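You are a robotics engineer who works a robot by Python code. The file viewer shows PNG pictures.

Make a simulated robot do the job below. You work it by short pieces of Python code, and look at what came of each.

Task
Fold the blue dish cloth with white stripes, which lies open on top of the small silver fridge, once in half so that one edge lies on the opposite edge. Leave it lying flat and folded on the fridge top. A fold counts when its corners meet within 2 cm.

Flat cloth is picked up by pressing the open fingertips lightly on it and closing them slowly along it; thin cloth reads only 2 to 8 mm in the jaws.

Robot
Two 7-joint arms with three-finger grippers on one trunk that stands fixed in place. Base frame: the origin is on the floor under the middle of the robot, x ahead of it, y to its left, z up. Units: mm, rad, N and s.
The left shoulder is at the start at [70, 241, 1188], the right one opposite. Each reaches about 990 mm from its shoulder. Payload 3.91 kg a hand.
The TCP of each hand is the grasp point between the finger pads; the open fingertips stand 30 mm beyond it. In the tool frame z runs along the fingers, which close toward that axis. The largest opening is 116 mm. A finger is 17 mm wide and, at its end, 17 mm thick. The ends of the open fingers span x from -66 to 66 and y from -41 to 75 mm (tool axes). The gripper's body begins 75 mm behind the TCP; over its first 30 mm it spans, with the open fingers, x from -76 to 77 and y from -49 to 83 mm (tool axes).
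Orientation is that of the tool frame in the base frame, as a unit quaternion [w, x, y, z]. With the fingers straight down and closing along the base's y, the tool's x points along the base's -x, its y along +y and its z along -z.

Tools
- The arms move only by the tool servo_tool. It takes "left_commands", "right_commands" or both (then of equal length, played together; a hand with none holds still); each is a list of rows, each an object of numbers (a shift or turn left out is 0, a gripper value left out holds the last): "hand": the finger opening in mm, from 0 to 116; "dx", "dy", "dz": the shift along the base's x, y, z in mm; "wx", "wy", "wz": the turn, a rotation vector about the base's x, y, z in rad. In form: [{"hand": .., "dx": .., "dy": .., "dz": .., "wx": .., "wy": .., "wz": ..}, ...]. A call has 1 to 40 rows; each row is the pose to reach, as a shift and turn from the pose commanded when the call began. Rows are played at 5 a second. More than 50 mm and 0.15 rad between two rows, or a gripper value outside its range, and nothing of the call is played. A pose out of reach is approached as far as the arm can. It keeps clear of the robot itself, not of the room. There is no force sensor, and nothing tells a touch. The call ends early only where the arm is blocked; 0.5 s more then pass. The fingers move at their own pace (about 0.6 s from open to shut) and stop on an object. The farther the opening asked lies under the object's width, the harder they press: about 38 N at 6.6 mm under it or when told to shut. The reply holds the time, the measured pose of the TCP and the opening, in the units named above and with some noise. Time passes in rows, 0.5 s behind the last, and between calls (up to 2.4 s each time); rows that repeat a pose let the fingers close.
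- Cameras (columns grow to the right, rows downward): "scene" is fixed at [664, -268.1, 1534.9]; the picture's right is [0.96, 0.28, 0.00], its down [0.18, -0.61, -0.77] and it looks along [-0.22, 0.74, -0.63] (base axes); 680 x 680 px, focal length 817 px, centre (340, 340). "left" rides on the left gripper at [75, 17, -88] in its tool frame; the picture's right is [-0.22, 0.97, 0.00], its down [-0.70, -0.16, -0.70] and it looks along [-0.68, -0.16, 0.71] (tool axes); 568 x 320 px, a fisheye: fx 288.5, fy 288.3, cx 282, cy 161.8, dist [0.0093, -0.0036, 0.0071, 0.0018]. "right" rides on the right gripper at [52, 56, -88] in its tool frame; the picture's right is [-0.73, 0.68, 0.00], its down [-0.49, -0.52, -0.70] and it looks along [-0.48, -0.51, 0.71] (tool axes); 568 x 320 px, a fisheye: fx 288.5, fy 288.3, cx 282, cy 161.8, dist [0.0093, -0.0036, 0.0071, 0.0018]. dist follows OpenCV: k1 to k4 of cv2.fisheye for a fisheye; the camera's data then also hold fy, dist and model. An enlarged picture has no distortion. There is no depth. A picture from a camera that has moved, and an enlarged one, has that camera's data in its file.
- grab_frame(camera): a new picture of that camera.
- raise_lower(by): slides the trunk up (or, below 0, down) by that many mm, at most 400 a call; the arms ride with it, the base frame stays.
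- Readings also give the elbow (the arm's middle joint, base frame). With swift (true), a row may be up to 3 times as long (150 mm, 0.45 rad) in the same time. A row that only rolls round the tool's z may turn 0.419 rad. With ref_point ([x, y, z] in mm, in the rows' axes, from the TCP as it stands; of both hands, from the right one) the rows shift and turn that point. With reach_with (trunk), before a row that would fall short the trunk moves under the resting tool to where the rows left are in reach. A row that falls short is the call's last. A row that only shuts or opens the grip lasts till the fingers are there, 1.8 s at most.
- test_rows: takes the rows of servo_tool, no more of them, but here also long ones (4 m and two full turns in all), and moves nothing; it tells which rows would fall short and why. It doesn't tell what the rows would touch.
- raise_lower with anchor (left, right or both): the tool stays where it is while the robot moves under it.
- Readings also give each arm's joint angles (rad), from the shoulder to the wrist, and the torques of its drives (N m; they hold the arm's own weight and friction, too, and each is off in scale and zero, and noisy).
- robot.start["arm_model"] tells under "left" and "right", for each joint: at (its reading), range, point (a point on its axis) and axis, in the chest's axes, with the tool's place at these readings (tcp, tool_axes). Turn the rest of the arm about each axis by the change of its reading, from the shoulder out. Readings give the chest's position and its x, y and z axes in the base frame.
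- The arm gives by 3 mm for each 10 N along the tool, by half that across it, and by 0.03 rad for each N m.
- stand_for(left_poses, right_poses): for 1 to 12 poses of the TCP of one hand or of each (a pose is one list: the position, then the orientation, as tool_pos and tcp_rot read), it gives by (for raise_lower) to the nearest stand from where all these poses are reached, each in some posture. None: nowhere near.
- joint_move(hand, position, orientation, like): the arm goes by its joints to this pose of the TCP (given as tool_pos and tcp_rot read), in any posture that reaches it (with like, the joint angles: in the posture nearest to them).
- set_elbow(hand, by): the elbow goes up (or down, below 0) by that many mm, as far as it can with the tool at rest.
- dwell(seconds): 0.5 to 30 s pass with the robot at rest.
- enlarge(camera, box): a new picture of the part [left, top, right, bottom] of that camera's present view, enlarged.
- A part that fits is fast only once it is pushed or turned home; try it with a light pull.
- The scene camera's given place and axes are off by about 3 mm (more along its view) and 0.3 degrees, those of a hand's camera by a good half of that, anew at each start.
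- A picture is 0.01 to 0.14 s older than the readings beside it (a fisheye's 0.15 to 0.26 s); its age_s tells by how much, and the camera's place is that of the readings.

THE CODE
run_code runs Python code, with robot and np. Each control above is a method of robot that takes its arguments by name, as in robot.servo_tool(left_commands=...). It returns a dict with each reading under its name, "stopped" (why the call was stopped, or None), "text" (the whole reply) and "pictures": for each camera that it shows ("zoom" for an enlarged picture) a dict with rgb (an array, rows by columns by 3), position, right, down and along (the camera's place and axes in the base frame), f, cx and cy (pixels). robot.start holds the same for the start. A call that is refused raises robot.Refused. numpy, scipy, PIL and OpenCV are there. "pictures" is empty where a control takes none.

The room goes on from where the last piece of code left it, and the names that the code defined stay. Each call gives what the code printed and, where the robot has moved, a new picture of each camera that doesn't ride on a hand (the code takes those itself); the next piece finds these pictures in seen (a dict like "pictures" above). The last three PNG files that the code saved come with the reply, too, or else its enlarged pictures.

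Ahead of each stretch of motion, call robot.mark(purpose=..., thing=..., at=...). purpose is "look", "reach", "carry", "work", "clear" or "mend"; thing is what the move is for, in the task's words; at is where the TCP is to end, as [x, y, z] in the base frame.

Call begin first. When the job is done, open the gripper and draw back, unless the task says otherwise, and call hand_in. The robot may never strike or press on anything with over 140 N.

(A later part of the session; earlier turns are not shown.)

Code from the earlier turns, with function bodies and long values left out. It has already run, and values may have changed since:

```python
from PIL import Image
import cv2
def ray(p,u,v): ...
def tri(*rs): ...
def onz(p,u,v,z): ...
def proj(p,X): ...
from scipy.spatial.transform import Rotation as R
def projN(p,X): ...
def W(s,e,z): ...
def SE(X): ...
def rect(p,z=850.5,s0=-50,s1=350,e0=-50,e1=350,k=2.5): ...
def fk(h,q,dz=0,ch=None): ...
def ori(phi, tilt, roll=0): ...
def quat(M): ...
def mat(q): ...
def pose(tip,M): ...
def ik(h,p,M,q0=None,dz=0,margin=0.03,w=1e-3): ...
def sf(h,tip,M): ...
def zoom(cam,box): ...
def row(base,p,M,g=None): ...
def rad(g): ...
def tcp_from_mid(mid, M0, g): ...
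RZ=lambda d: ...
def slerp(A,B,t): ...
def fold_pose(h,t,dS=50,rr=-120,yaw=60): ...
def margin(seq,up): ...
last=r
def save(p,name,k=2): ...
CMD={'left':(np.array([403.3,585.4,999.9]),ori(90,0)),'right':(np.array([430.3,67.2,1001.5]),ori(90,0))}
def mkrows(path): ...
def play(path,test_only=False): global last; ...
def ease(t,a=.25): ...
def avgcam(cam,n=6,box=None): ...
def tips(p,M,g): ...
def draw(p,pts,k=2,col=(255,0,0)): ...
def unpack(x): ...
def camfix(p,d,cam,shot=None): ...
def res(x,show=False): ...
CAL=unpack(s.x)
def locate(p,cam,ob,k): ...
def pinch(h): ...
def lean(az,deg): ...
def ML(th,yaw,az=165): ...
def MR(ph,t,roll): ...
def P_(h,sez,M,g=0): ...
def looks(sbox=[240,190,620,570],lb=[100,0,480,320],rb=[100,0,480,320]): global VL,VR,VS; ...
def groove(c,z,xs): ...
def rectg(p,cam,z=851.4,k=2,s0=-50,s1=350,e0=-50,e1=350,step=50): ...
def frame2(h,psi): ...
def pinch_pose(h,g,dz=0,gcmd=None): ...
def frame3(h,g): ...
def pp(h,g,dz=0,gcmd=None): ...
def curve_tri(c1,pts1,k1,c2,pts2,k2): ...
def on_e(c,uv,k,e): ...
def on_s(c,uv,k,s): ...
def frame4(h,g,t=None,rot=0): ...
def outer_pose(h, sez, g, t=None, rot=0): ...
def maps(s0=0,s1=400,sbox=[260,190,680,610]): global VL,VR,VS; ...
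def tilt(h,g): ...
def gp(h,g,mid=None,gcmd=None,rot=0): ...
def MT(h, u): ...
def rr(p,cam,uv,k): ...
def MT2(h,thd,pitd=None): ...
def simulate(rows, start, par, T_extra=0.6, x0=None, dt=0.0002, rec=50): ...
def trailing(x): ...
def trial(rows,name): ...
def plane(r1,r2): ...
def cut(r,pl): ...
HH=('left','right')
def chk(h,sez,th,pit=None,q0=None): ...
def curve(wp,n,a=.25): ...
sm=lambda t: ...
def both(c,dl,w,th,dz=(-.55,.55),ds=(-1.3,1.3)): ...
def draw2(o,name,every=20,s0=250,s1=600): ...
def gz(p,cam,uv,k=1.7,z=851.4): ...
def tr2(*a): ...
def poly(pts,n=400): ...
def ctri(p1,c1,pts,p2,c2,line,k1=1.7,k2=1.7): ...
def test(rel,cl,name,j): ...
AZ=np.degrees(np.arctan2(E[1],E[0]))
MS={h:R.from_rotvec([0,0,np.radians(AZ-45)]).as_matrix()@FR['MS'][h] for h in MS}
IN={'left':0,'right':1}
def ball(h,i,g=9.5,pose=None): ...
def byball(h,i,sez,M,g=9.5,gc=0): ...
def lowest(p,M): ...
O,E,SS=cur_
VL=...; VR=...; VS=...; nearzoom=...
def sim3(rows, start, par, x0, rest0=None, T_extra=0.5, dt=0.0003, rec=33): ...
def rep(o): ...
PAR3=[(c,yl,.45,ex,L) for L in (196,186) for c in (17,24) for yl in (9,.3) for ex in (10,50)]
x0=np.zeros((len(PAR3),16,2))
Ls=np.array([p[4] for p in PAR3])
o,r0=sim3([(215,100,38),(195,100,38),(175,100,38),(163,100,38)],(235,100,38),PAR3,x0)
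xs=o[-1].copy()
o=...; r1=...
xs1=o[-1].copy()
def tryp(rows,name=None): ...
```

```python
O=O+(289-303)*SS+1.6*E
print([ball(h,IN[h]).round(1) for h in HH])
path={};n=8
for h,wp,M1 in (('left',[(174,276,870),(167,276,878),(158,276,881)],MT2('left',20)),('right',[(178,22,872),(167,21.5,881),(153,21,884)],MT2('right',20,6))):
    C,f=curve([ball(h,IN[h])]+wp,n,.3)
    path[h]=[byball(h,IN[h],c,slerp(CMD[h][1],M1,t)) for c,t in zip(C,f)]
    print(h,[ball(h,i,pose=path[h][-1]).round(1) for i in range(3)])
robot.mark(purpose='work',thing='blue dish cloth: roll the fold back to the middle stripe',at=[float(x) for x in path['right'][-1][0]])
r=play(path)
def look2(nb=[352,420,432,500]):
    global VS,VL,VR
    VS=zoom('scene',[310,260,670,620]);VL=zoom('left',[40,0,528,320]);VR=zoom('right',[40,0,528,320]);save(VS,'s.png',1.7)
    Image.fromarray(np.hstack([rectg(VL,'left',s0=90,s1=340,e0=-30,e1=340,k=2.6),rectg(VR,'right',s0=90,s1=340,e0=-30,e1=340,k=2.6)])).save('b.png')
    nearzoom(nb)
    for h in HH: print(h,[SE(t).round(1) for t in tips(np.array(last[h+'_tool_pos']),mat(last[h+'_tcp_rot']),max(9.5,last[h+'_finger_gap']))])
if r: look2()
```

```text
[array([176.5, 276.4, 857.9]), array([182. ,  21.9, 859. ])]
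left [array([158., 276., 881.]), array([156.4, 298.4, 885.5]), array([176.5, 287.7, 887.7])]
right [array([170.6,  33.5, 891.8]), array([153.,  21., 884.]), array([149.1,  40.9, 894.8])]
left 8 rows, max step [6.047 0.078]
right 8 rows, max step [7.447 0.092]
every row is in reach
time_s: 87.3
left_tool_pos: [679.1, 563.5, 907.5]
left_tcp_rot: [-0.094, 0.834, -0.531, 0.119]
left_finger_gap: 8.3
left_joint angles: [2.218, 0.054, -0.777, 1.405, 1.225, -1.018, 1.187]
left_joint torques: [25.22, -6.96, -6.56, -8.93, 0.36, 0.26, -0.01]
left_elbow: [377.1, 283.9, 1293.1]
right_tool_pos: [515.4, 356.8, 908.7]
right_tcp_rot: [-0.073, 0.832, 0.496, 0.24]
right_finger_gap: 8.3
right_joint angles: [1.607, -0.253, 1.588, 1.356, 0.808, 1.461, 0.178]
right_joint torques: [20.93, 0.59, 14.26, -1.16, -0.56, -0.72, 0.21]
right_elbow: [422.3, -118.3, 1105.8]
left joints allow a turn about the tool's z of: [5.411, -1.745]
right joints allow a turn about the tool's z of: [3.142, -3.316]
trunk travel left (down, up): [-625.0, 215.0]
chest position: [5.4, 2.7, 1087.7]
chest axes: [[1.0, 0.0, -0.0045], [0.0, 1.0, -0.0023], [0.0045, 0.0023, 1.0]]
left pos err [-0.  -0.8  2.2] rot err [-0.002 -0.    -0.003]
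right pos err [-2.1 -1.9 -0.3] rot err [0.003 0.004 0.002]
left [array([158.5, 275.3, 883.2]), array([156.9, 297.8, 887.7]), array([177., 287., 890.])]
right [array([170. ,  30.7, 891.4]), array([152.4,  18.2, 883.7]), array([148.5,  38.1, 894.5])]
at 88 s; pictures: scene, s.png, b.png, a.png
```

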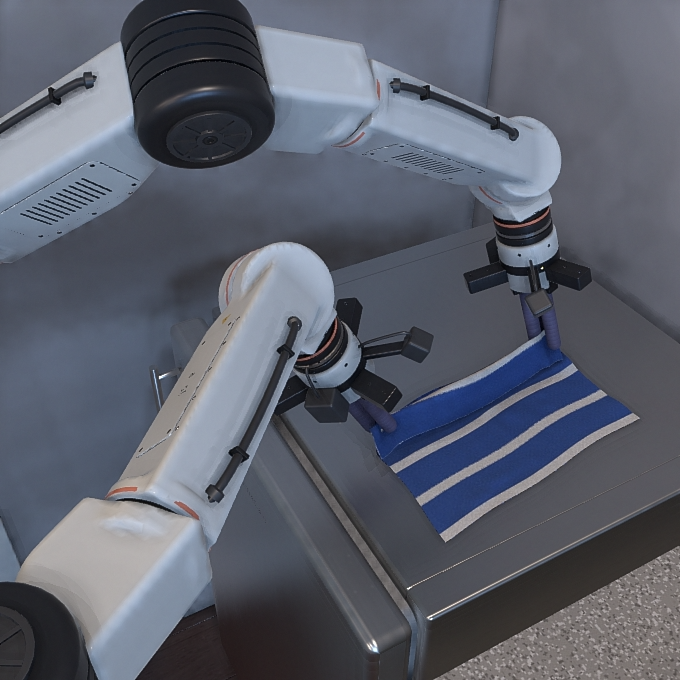

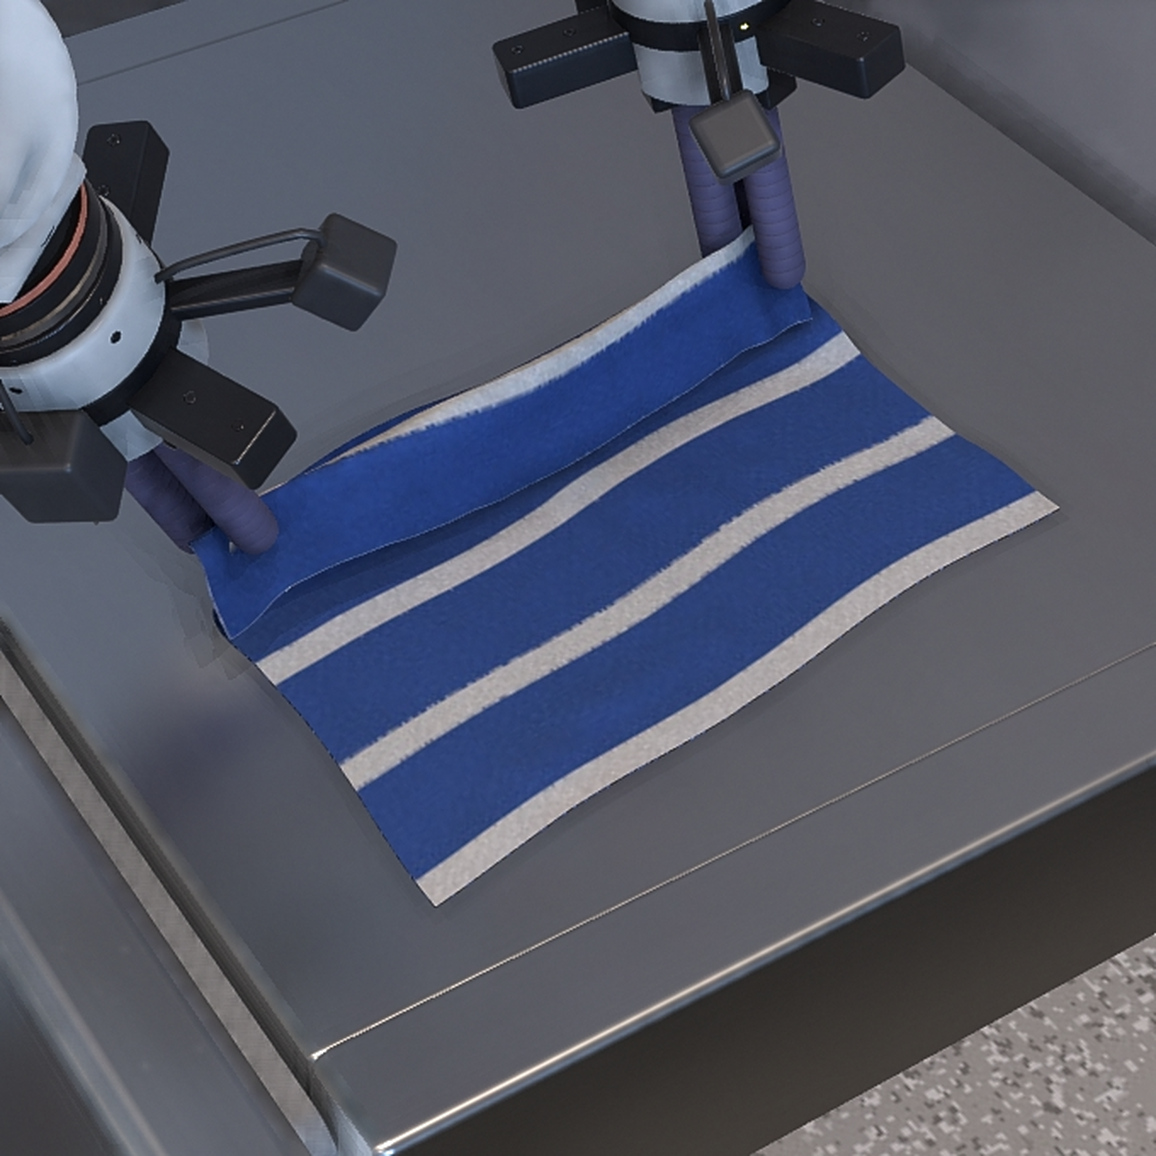

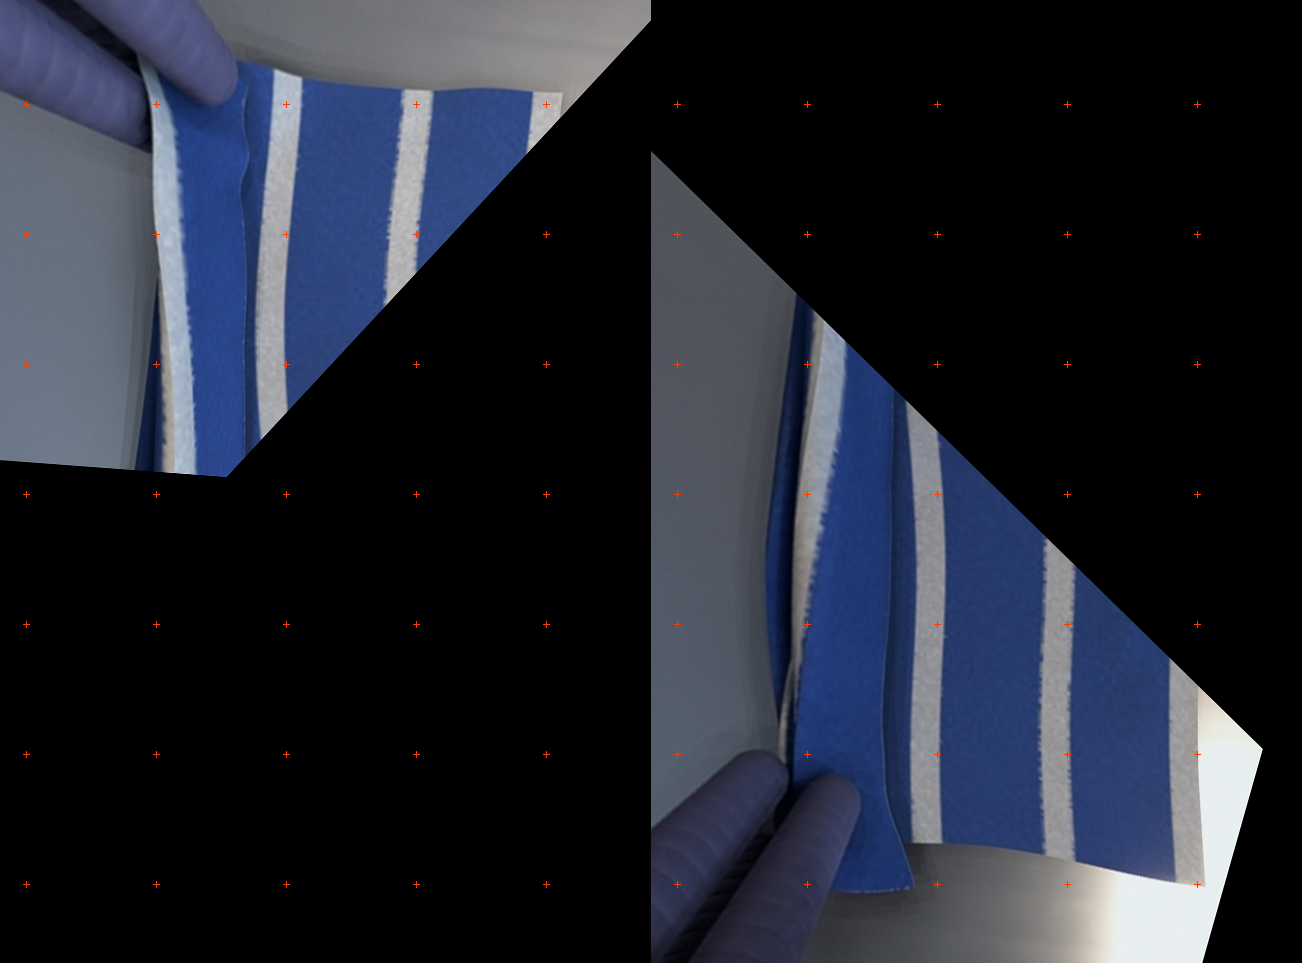

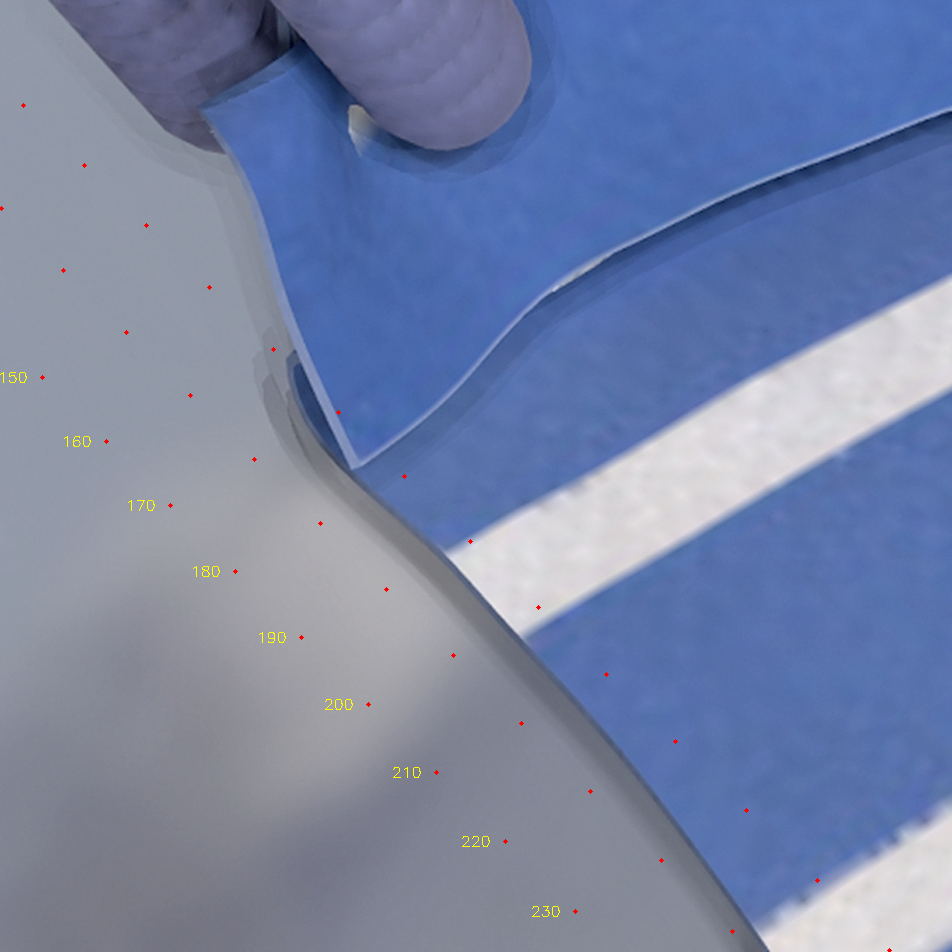

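```python
Z2=zoom('left',[230,20,430,200]);Z3=zoom('right',[190,20,390,200]);save(Z2,'zl.png',1.7);save(Z3,'zr.png',1.7)
Z4=zoom('scene',[520,310,590,380]);im=cv2.resize(Z4['rgb'],None,fx=1.4,fy=1.4,interpolation=cv2.INTER_CUBIC);Image.fromarray(np.clip((im/255.)**.7*255*1.15,0,255).astype(np.uint8)).save('a.png')
```

```text
at 88 s; pictures: zl.png, zr.png, a.png
```

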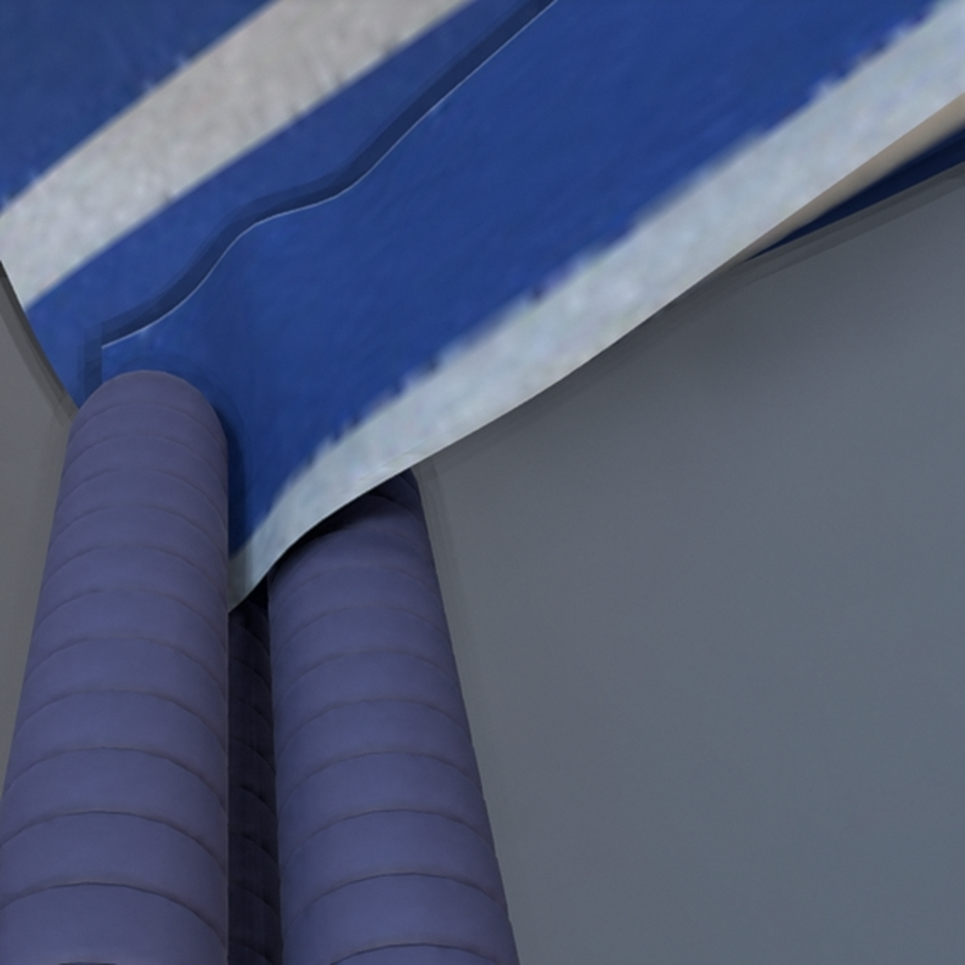

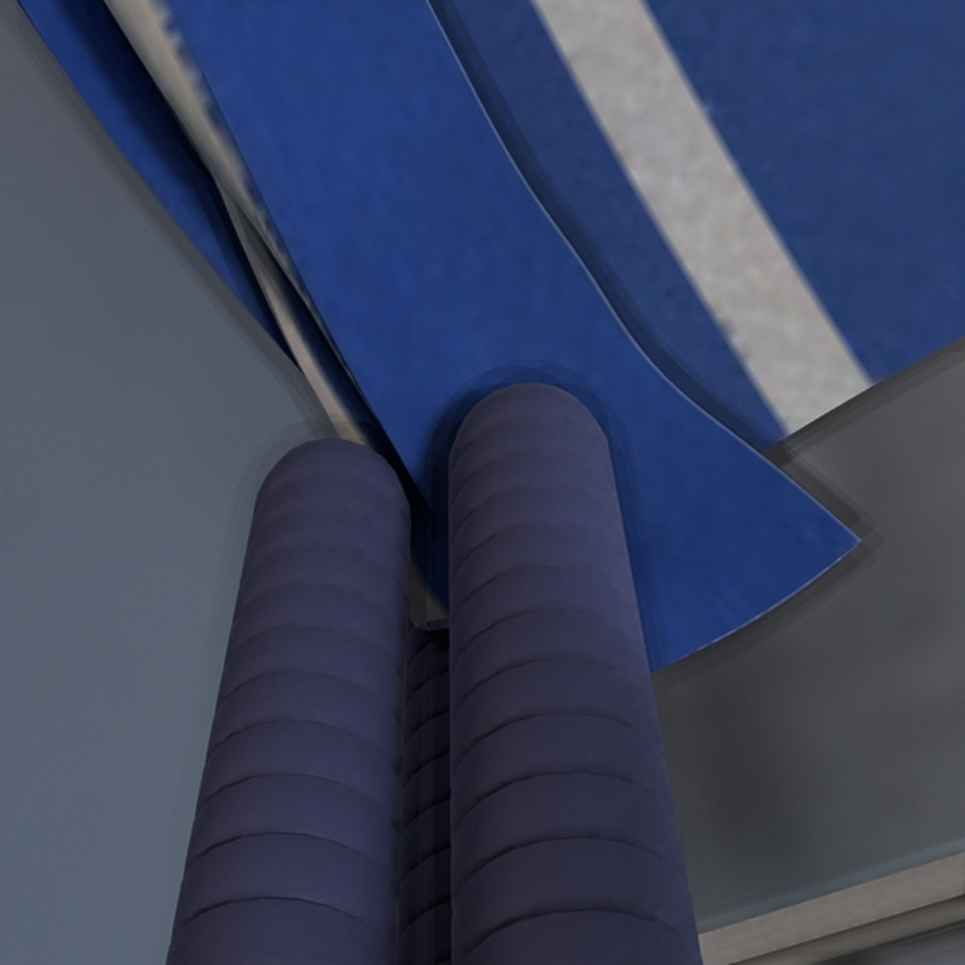

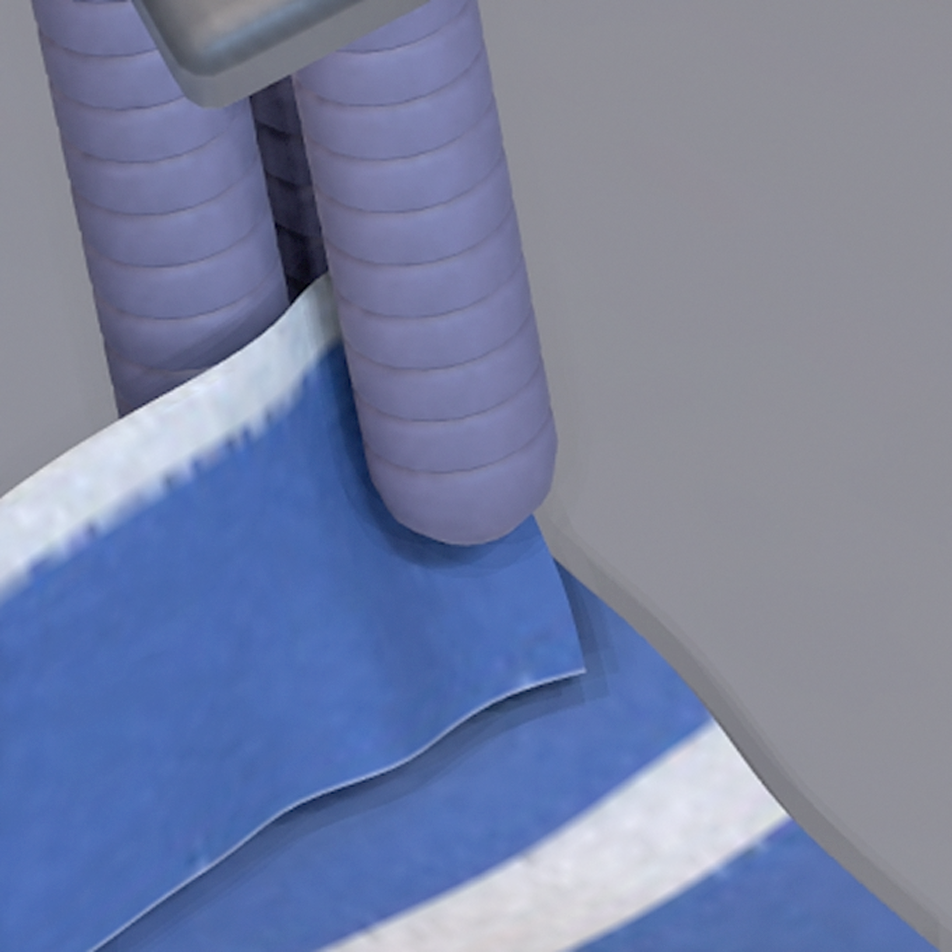

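```python
fe=[(232,638),(255,622),(283,595),(320,573),(360,555),(420,533),(480,505),(540,478),(600,444),(660,407),(720,368),(760,344),(790,327),(812,321)]
X,er=tri(rr(VS,'scene',(232,638),1.7),rr(Z3,'right',(860,541),1.7));print('D',SE(X).round(1),er)
X,er=tri(rr(Z4,'scene',(584,671),1.4),rr(Z2,'left',(103,345),1.7));print('C',SE(X).round(1),er)
print('flap edge R');ctri(Z3,'right',[(770,460),(680,392),(600,295),(520,170),(430,0)],VS,'scene',fe)
print('flap edge L');ctri(Z2,'left',[(180,305),(250,228),(340,192),(450,95),(555,0)],VS,'scene',fe)
Zn=zoom('scene',[352,420,432,500]);cz=camfix(Zn,CAL,'scene')
for uv in [(440,550),(355,478),(320,445),(300,410),(293,380),(296,355)]: print(uv,[on_e(cz,uv,1.4,e) for e in (13,16)])
print('sliver',[on_e(cz,(570,278),1.4,e) for e in (28,32,36)])
print('patch',[on_e(cz,(358,125),1.4,e) for e in (18,22,26)])
for uv in [(20,10),(100,125),(200,250),(290,355)]: print('rear outline R',[gz(Z3,'right',uv,1.7,z) for z in (855,875,890)])
for uv in [(750,258),(965,160),(420,468)]: print('rear outline L',[gz(Z2,'left',uv,1.7,z) for z in (855,875,890)])
print(SE(camfix(Z2,CAL,'left')['position']).round(),SE(camfix(Z3,CAL,'right')['position']).round(),SE(cz['position']).round())
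```

```text
D [192.5   3.5 875.6] [0.2, 0.2]
C [185.9 299.2 863.2] [0.2, 0.2]
flap edge R
(770, 460) [188.1  15.9 870.3] 0.1
(680, 392) [183.1  28.1 866.6] 0.1
(600, 295) [181.   42.7 866.8] 0.1
(520, 170) [180.4  59.8 865.7] 0.1
(430, 0) [181.5  81.7 863.5] 0.1
flap edge L
(180, 305) [184.3 287.2 863.9] 0.1
(250, 228) [186.5 272.9 866.8] 0.0
(340, 192) [183.1 264.4 861.5] 0.1
(450, 95) [184.3 249.2 862.7] 0.0
(555, 0) [185.3 236.8 863. ] 0.0
(440, 550) [array([193.8,  13. , 858.3]), array([190.3,  16. , 853.2])]
(355, 478) [array([181.1,  13. , 856.8]), array([177.6,  16. , 851.7])]
(320, 445) [array([175.9,  13. , 856.6]), array([172.3,  16. , 851.5])]
(300, 410) [array([172.7,  13. , 858.7]), array([169.1,  16. , 853.6])]
(293, 380) [array([171.5,  13. , 861.7]), array([167.9,  16. , 856.6])]
(296, 355) [array([171.8,  13. , 865.4]), array([168.2,  16. , 860.3])]
sliver [array([192.4,  28. , 884.1]), array([188. ,  32. , 877.8]), array([183.5,  36. , 871.5])]
patch [array([173.3,  18. , 894.2]), array([168.5,  22. , 887.8]), array([163.8,  26. , 881.4])]
rear outline R [array([134.8, 118.3, 855. ]), array([142.6, 107.5, 875. ]), array([148.4,  99.3, 890. ])]
rear outline R [array([135.4, 100.7, 855. ]), array([143.1,  92. , 875. ]), array([148.8,  85.5, 890. ])]
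rear outline R [array([137.7,  80. , 855. ]), array([145.1,  73.8, 875. ]), array([150.6,  69.1, 890. ])]
rear outline R [array([140.3,  61.7, 855. ]), array([147.4,  57.7, 875. ]), array([152.7,  54.7, 890. ])]
rear outline L [array([151.5, 233.7, 855. ]), array([158. , 230.9, 875. ]), array([162.9, 228.9, 890. ])]
rear outline L [array([149.4, 213.5, 855. ]), array([156.2, 213.6, 875. ]), array([161.3, 213.8, 890. ])]
rear outline L [array([148.9, 278.2, 855. ]), array([155.8, 269.1, 875. ]), array([161. , 262.3, 890. ])]
[197. 215. 995.] [ 199.   29. 1020.] [ 653. -385. 1536.]
at 88 s; pictures: 306_zoom.png
```

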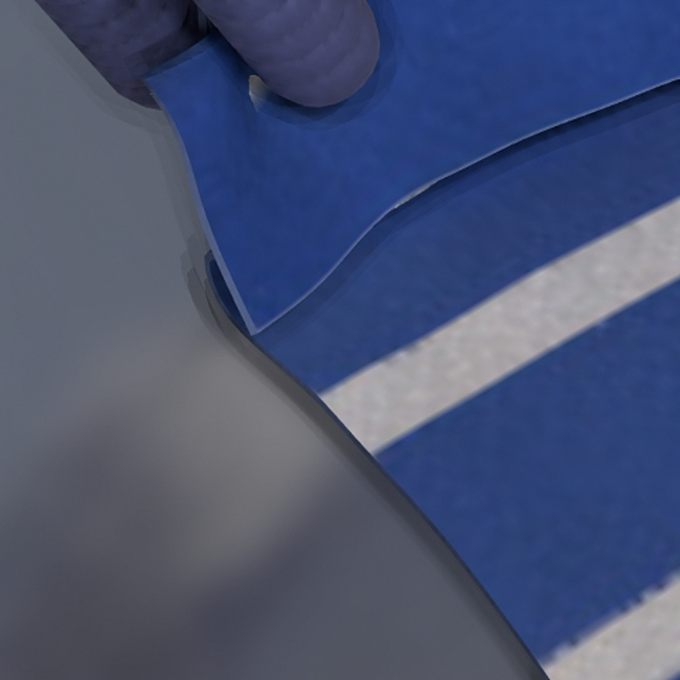

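```python
path={};n=12
for h,wp,M1 in (('left',[(149,276,893),(139,276,899),(134,276,894),(137,276,886),(146,276,881),(154,276,879)],MT2('left',0)),('right',[(144,22,899),(133,23,908),(127,23,902),(130,23,892),(141,23,886),(152,23,883)],MT2('right',0,0))):
    C,f=curve([ball(h,IN[h])]+wp,n,.2)
    path[h]=[byball(h,IN[h],c,slerp(CMD[h][1],M1,sm(t/.5))) for c,t in zip(C,f)]
    print(h,[ball(h,i,pose=path[h][-1]).round(1) for i in range(3)])
print([round(np.linalg.norm(ball('left',2,pose=a)-ball('right',0,pose=b)),1) for a,b in zip(path['left'],path['right'])])
robot.mark(purpose='work',thing='blue dish cloth: lay the fold at the middle stripe',at=[float(x) for x in path['right'][-1][0]])
r=play(path)
if r: look2()
```

```text
left [array([154., 276., 879.]), array([154. , 298.4, 883.8]), array([173.7, 287.7, 879. ])]
right [array([171.2,  35.6, 883. ]), array([152.,  23., 883.]), array([152. ,  44. , 892.3])]
[np.float64(254.3), np.float64(254.0), np.float64(253.5), np.float64(253.0), np.float64(252.5), np.float64(252.4), np.float64(252.4), np.float64(252.3), np.float64(252.3), np.float64(252.2), np.float64(252.2), np.float64(252.2)]
left 12 rows, max step [6.441 0.107]
right 12 rows, max step [7.913 0.112]
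every row is in reach
time_s: 90.3
left_tool_pos: [683.3, 560.8, 902.4]
left_tcp_rot: [-0.107, 0.828, -0.548, -0.054]
left_finger_gap: 8.3
left_joint angles: [2.059, -0.07, -0.887, 1.234, 1.025, -1.194, 1.515]
left_joint torques: [26.82, -3.63, -8.62, -7.8, -0.18, 0.13, -0.06]
left_elbow: [404.4, 240.9, 1243.4]
right_tool_pos: [523.5, 356.3, 905.8]
right_tcp_rot: [-0.207, 0.858, 0.452, 0.129]
right_finger_gap: 8.3
right_joint angles: [1.466, -0.218, 1.742, 1.229, 1.021, 1.452, 0.035]
right_joint torques: [24.0, -2.09, 13.44, 1.48, 0.03, -0.57, 0.2]
right_elbow: [423.4, -129.9, 1051.3]
left joints allow a turn about the tool's z of: [5.585, -1.396]
right joints allow a turn about the tool's z of: [3.316, -2.967]
trunk travel left (down, up): [-625.0, 215.0]
chest position: [5.4, 1.9, 1085.7]
chest axes: [[1.0, 0.0, -0.0048], [0.0, 1.0, -0.002], [0.0048, 0.002, 1.0]]
left pos err [ 0.8 -0.9  0.9] rot err [-0.004  0.002 -0.001]
right pos err [-2.4 -1.4  0.7] rot err [0.004 0.002 0.001]
left [array([155.2, 275.7, 880. ]), array([155.3, 298.1, 884.7]), array([175. , 287.4, 879.9])]
right [array([170. ,  33. , 883.7]), array([150.9,  20.5, 883.8]), array([150.9,  41.4, 893.1])]
at 90 s; pictures: scene, s.png, b.png, a.png
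```

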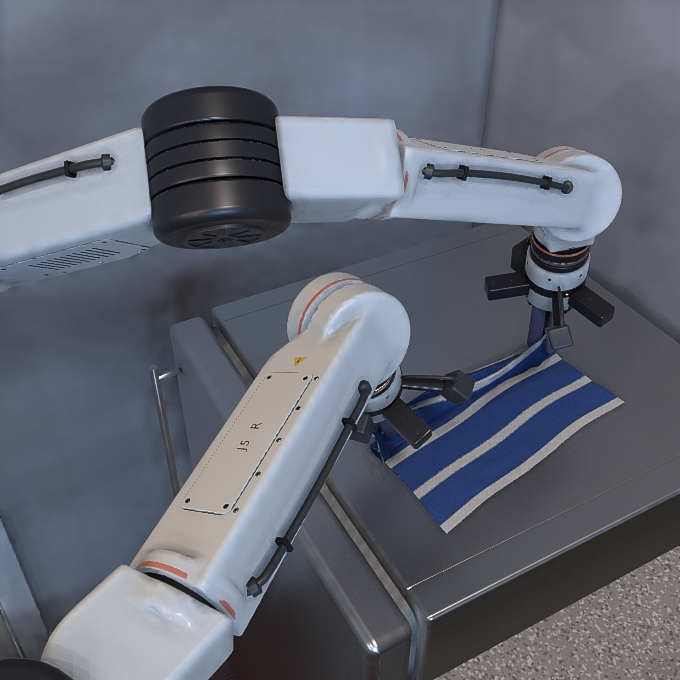

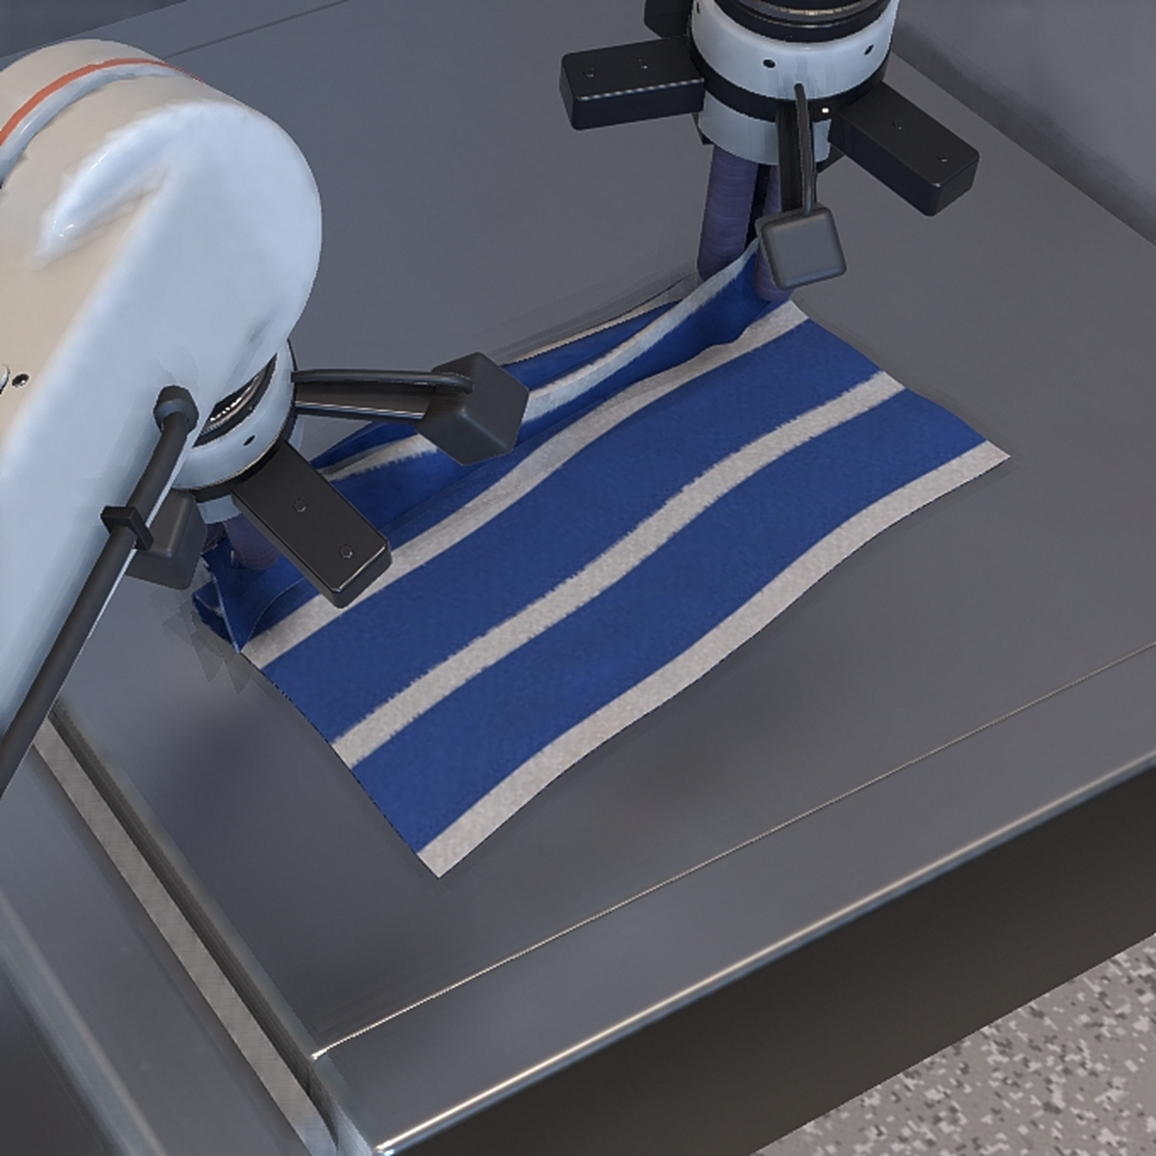

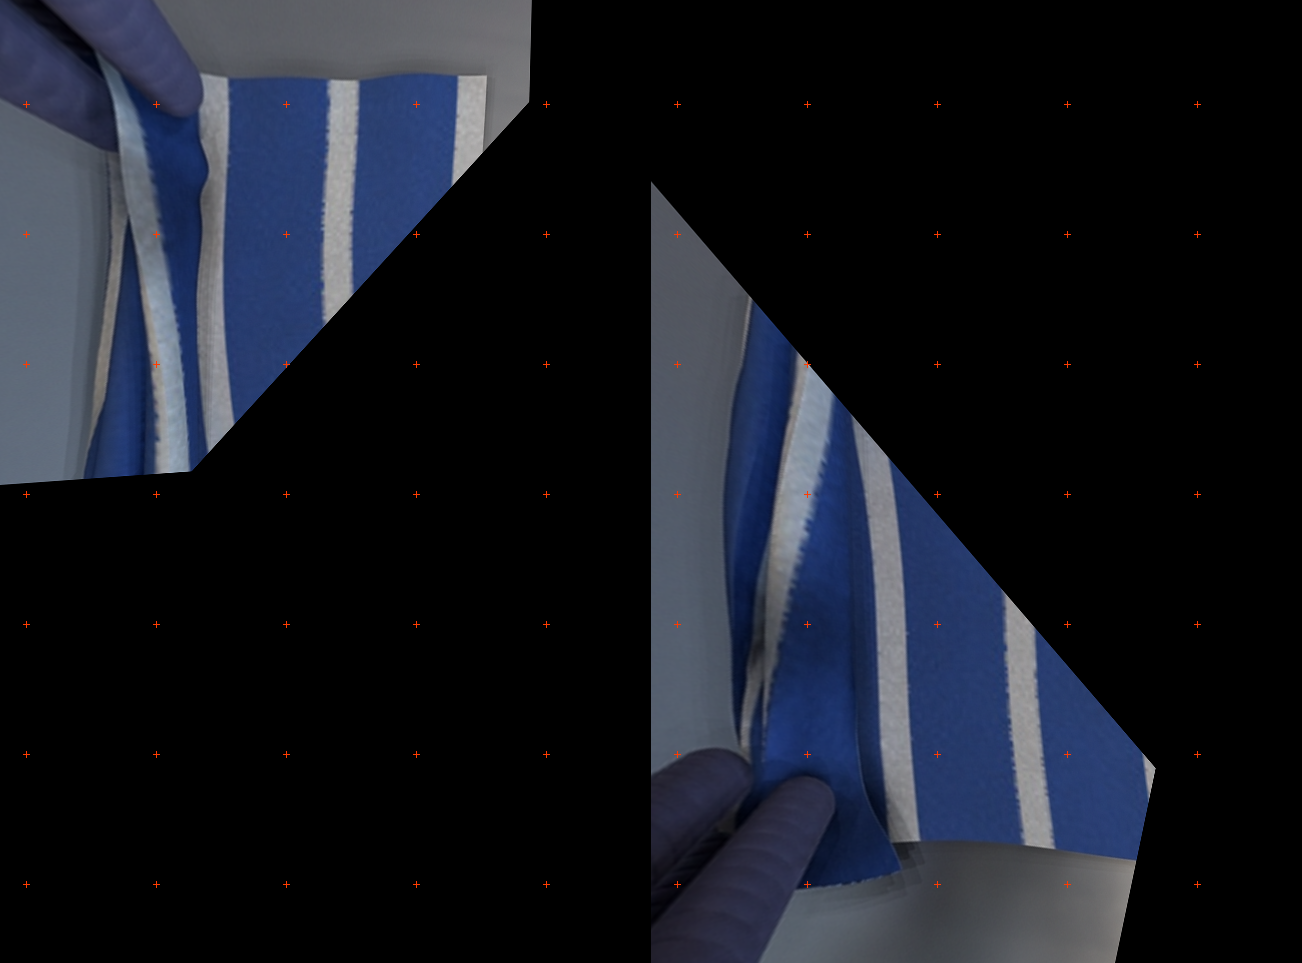

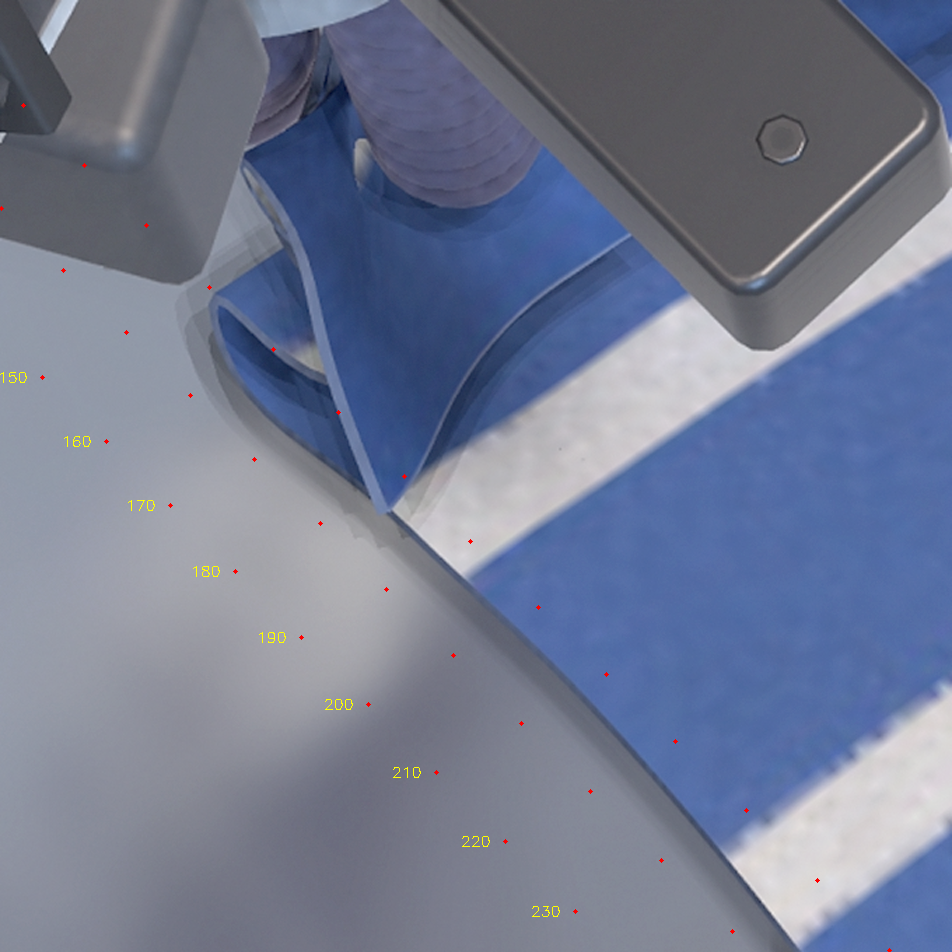

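```python
print('A',gz(VS,'scene',(440,877)),'B',gz(VS,'scene',(1010,457)))
Z2=zoom('left',[230,20,430,200]);Z3=zoom('right',[190,20,390,200]);save(Z2,'zl.png',1.7);save(Z3,'zr.png',1.7)
Z4=zoom('scene',[450,310,580,440]);im=cv2.resize(Z4['rgb'],None,fx=1.7,fy=1.7,interpolation=cv2.INTER_CUBIC);Image.fromarray(np.clip((im/255.)**.6*255*1.15,0,255).astype(np.uint8)).save('a.png')
Zn=zoom('scene',[352,420,432,500]);cz=camfix(Zn,CAL,'scene')
for uv in [(468,580),(390,513),(300,445),(250,395),(222,345),(214,305),(250,335),(285,362),(325,380)]: print(uv,[on_e(cz,uv,1.4,e) for e in (13,16)])
```

```text
A [295.    8.5 851.4] B [275.6 311.  851.4]
(468, 580) [array([197.9,  13. , 857.9]), array([194.5,  16. , 852.8])]
(390, 513) [array([186.4,  13. , 856.7]), array([182.9,  16. , 851.6])]
(300, 445) [array([172.9,  13. , 854. ]), array([169.3,  16. , 848.9])]
(250, 395) [array([165.2,  13. , 854.1]), array([161.6,  16. , 849. ])]
(222, 345) [array([160.8,  13. , 857.1]), array([157.1,  16. , 852. ])]
(214, 305) [array([159.4,  13. , 861.4]), array([155.7,  16. , 856.3])]
(250, 335) [array([164.9,  13. , 862.1]), array([161.2,  16. , 857. ])]
(285, 362) [array([170.2,  13. , 863. ]), array([166.6,  16. , 858. ])]
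(325, 380) [array([176.2,  13. , 865.8]), array([172.6,  16. , 860.7])]
at 90 s; pictures: zl.png, zr.png, a.png
```

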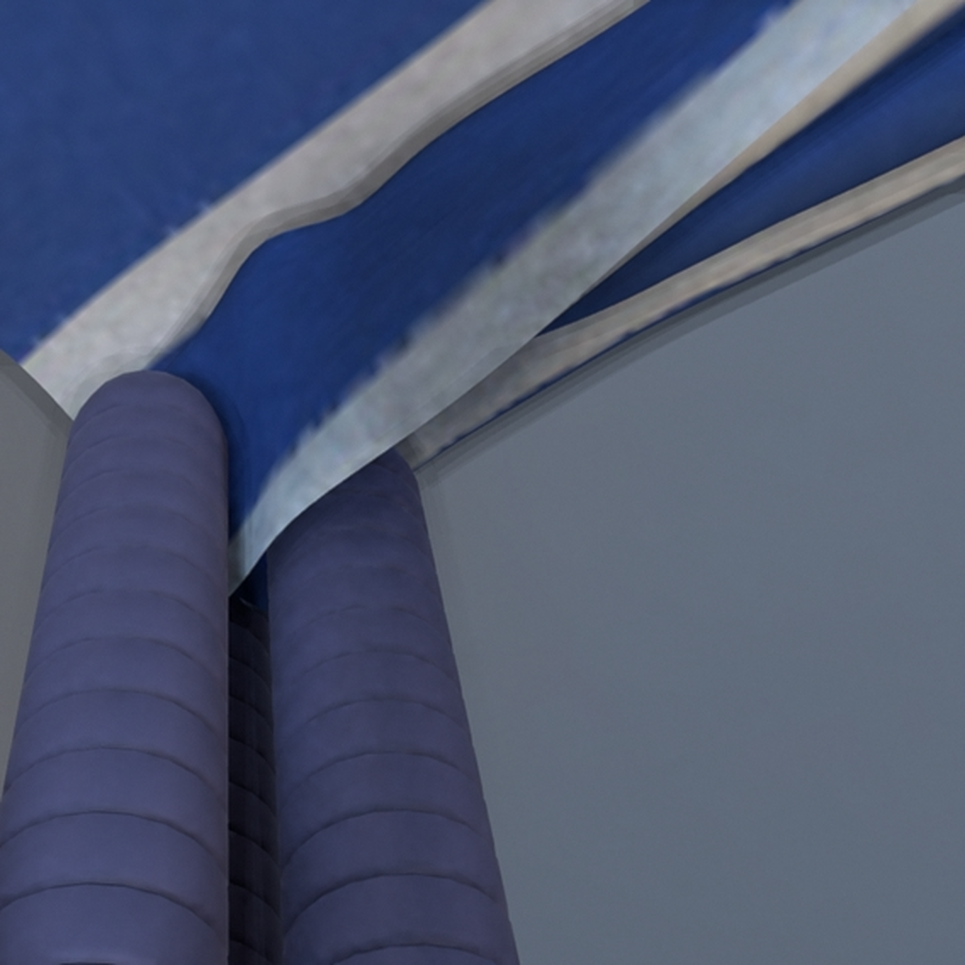

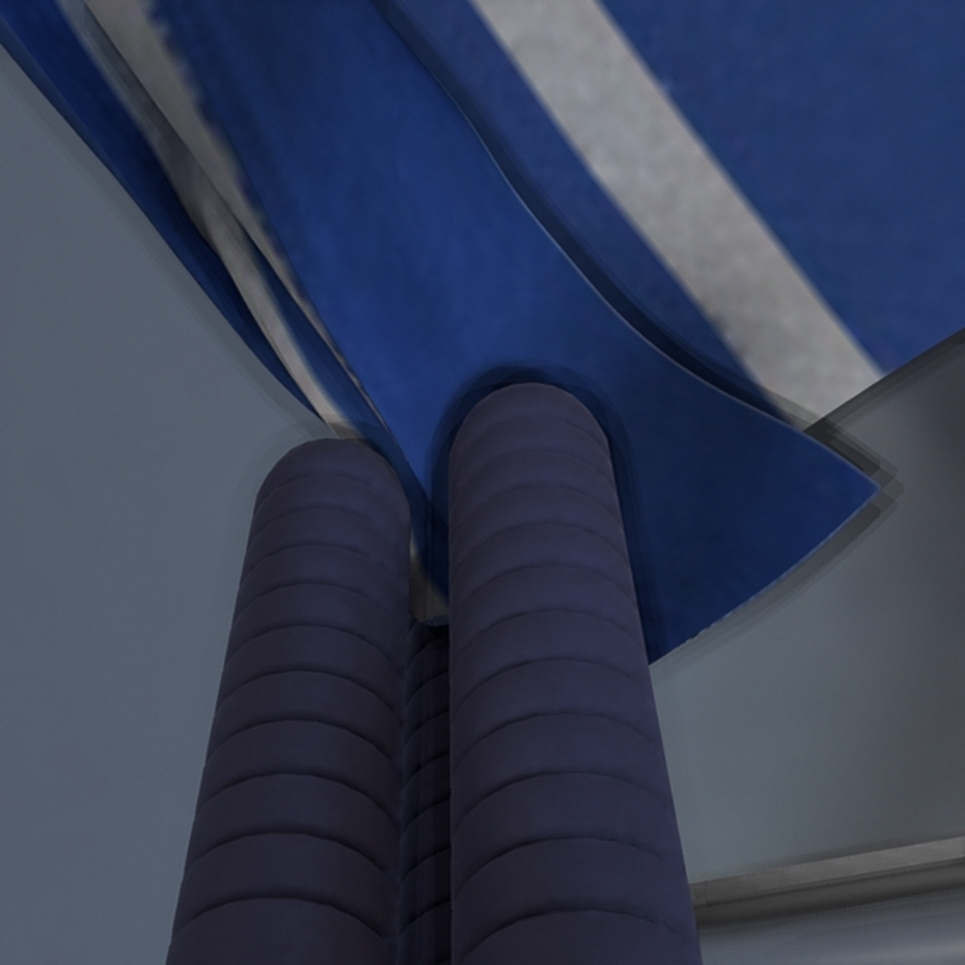

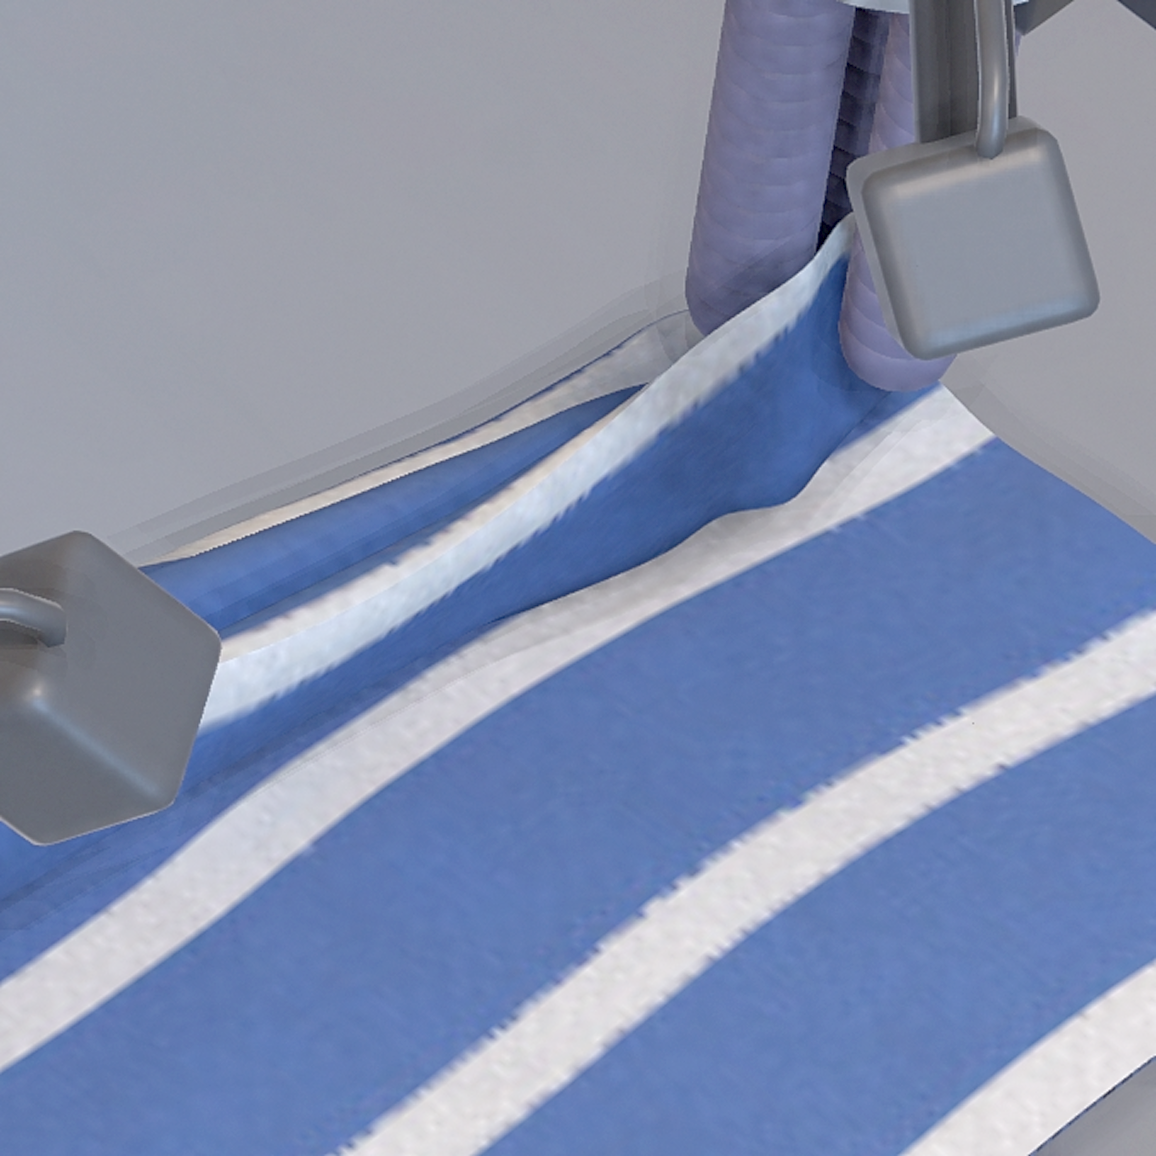

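```python
def reframe(a,b):
    global O,E,SS,AZ,MS
    A_=W(*a,0);B_=W(*b,0);az0=AZ
    E=(B_-A_)/np.linalg.norm(B_-A_);SS=np.array([E[1],-E[0],0]);AZ=np.degrees(np.arctan2(E[1],E[0]));O=A_-303*SS
    MS={h:R.from_rotvec([0,0,np.radians(AZ-az0)]).as_matrix()@MS[h] for h in MS}
reframe((295,8.5),(275.6,311));print(AZ,[ball(h,IN[h]).round(1) for h in HH])
seqs={'left':[((180.5,276,881),5,0),((181,276,883),13,0),((181.5,276,883),22,0),((181.5,276,881.5),31,0),((180.5,276,878),38,0),((178,276,873.5),40,0),((175,276,869),39,0),((172,276,865.5),36,0),((170.5,276,863.5),34,0)],
      'right':[((163,23.5,884),3,0),((167,23.5,885),9,2),((172,23.5,884.5),16,4),((177,23.5,882.5),22,6),((180.5,23.5,879),27,8),((181.5,23.5,875),28,8),((181,23.5,871),27,8),((179.5,23.5,867.5),25,7),((178.5,23.5,865.5),23,6)]}
path={h:[byball(h,IN[h],c,MT2(h,t,p_)) for c,t,p_ in seqs[h]] for h in HH}
robot.mark(purpose='work',thing='blue dish cloth: set the held half down on the lower half',at=[float(x) for x in path['right'][-1][0]])
r=play(path)
if r: look2([352,425,432,505])
```

```text
56.01219957085727 [array([179.4, 276. , 879. ]), array([161.2,  23.6, 883. ])]
left 9 rows, max step [5.785 0.157]
right 9 rows, max step [4.034 0.127]
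every row is in reach
Traceback (most recent call last):
  File "code73", line 11, in <module>
    r=play(path)
  File "code13", line 14, in play
    r=robot.servo_tool(**kw);last=r;print(r['text'])
Refused: row 3 steps farther than a row can; nothing moved
at 90 s; pictures: scene
```

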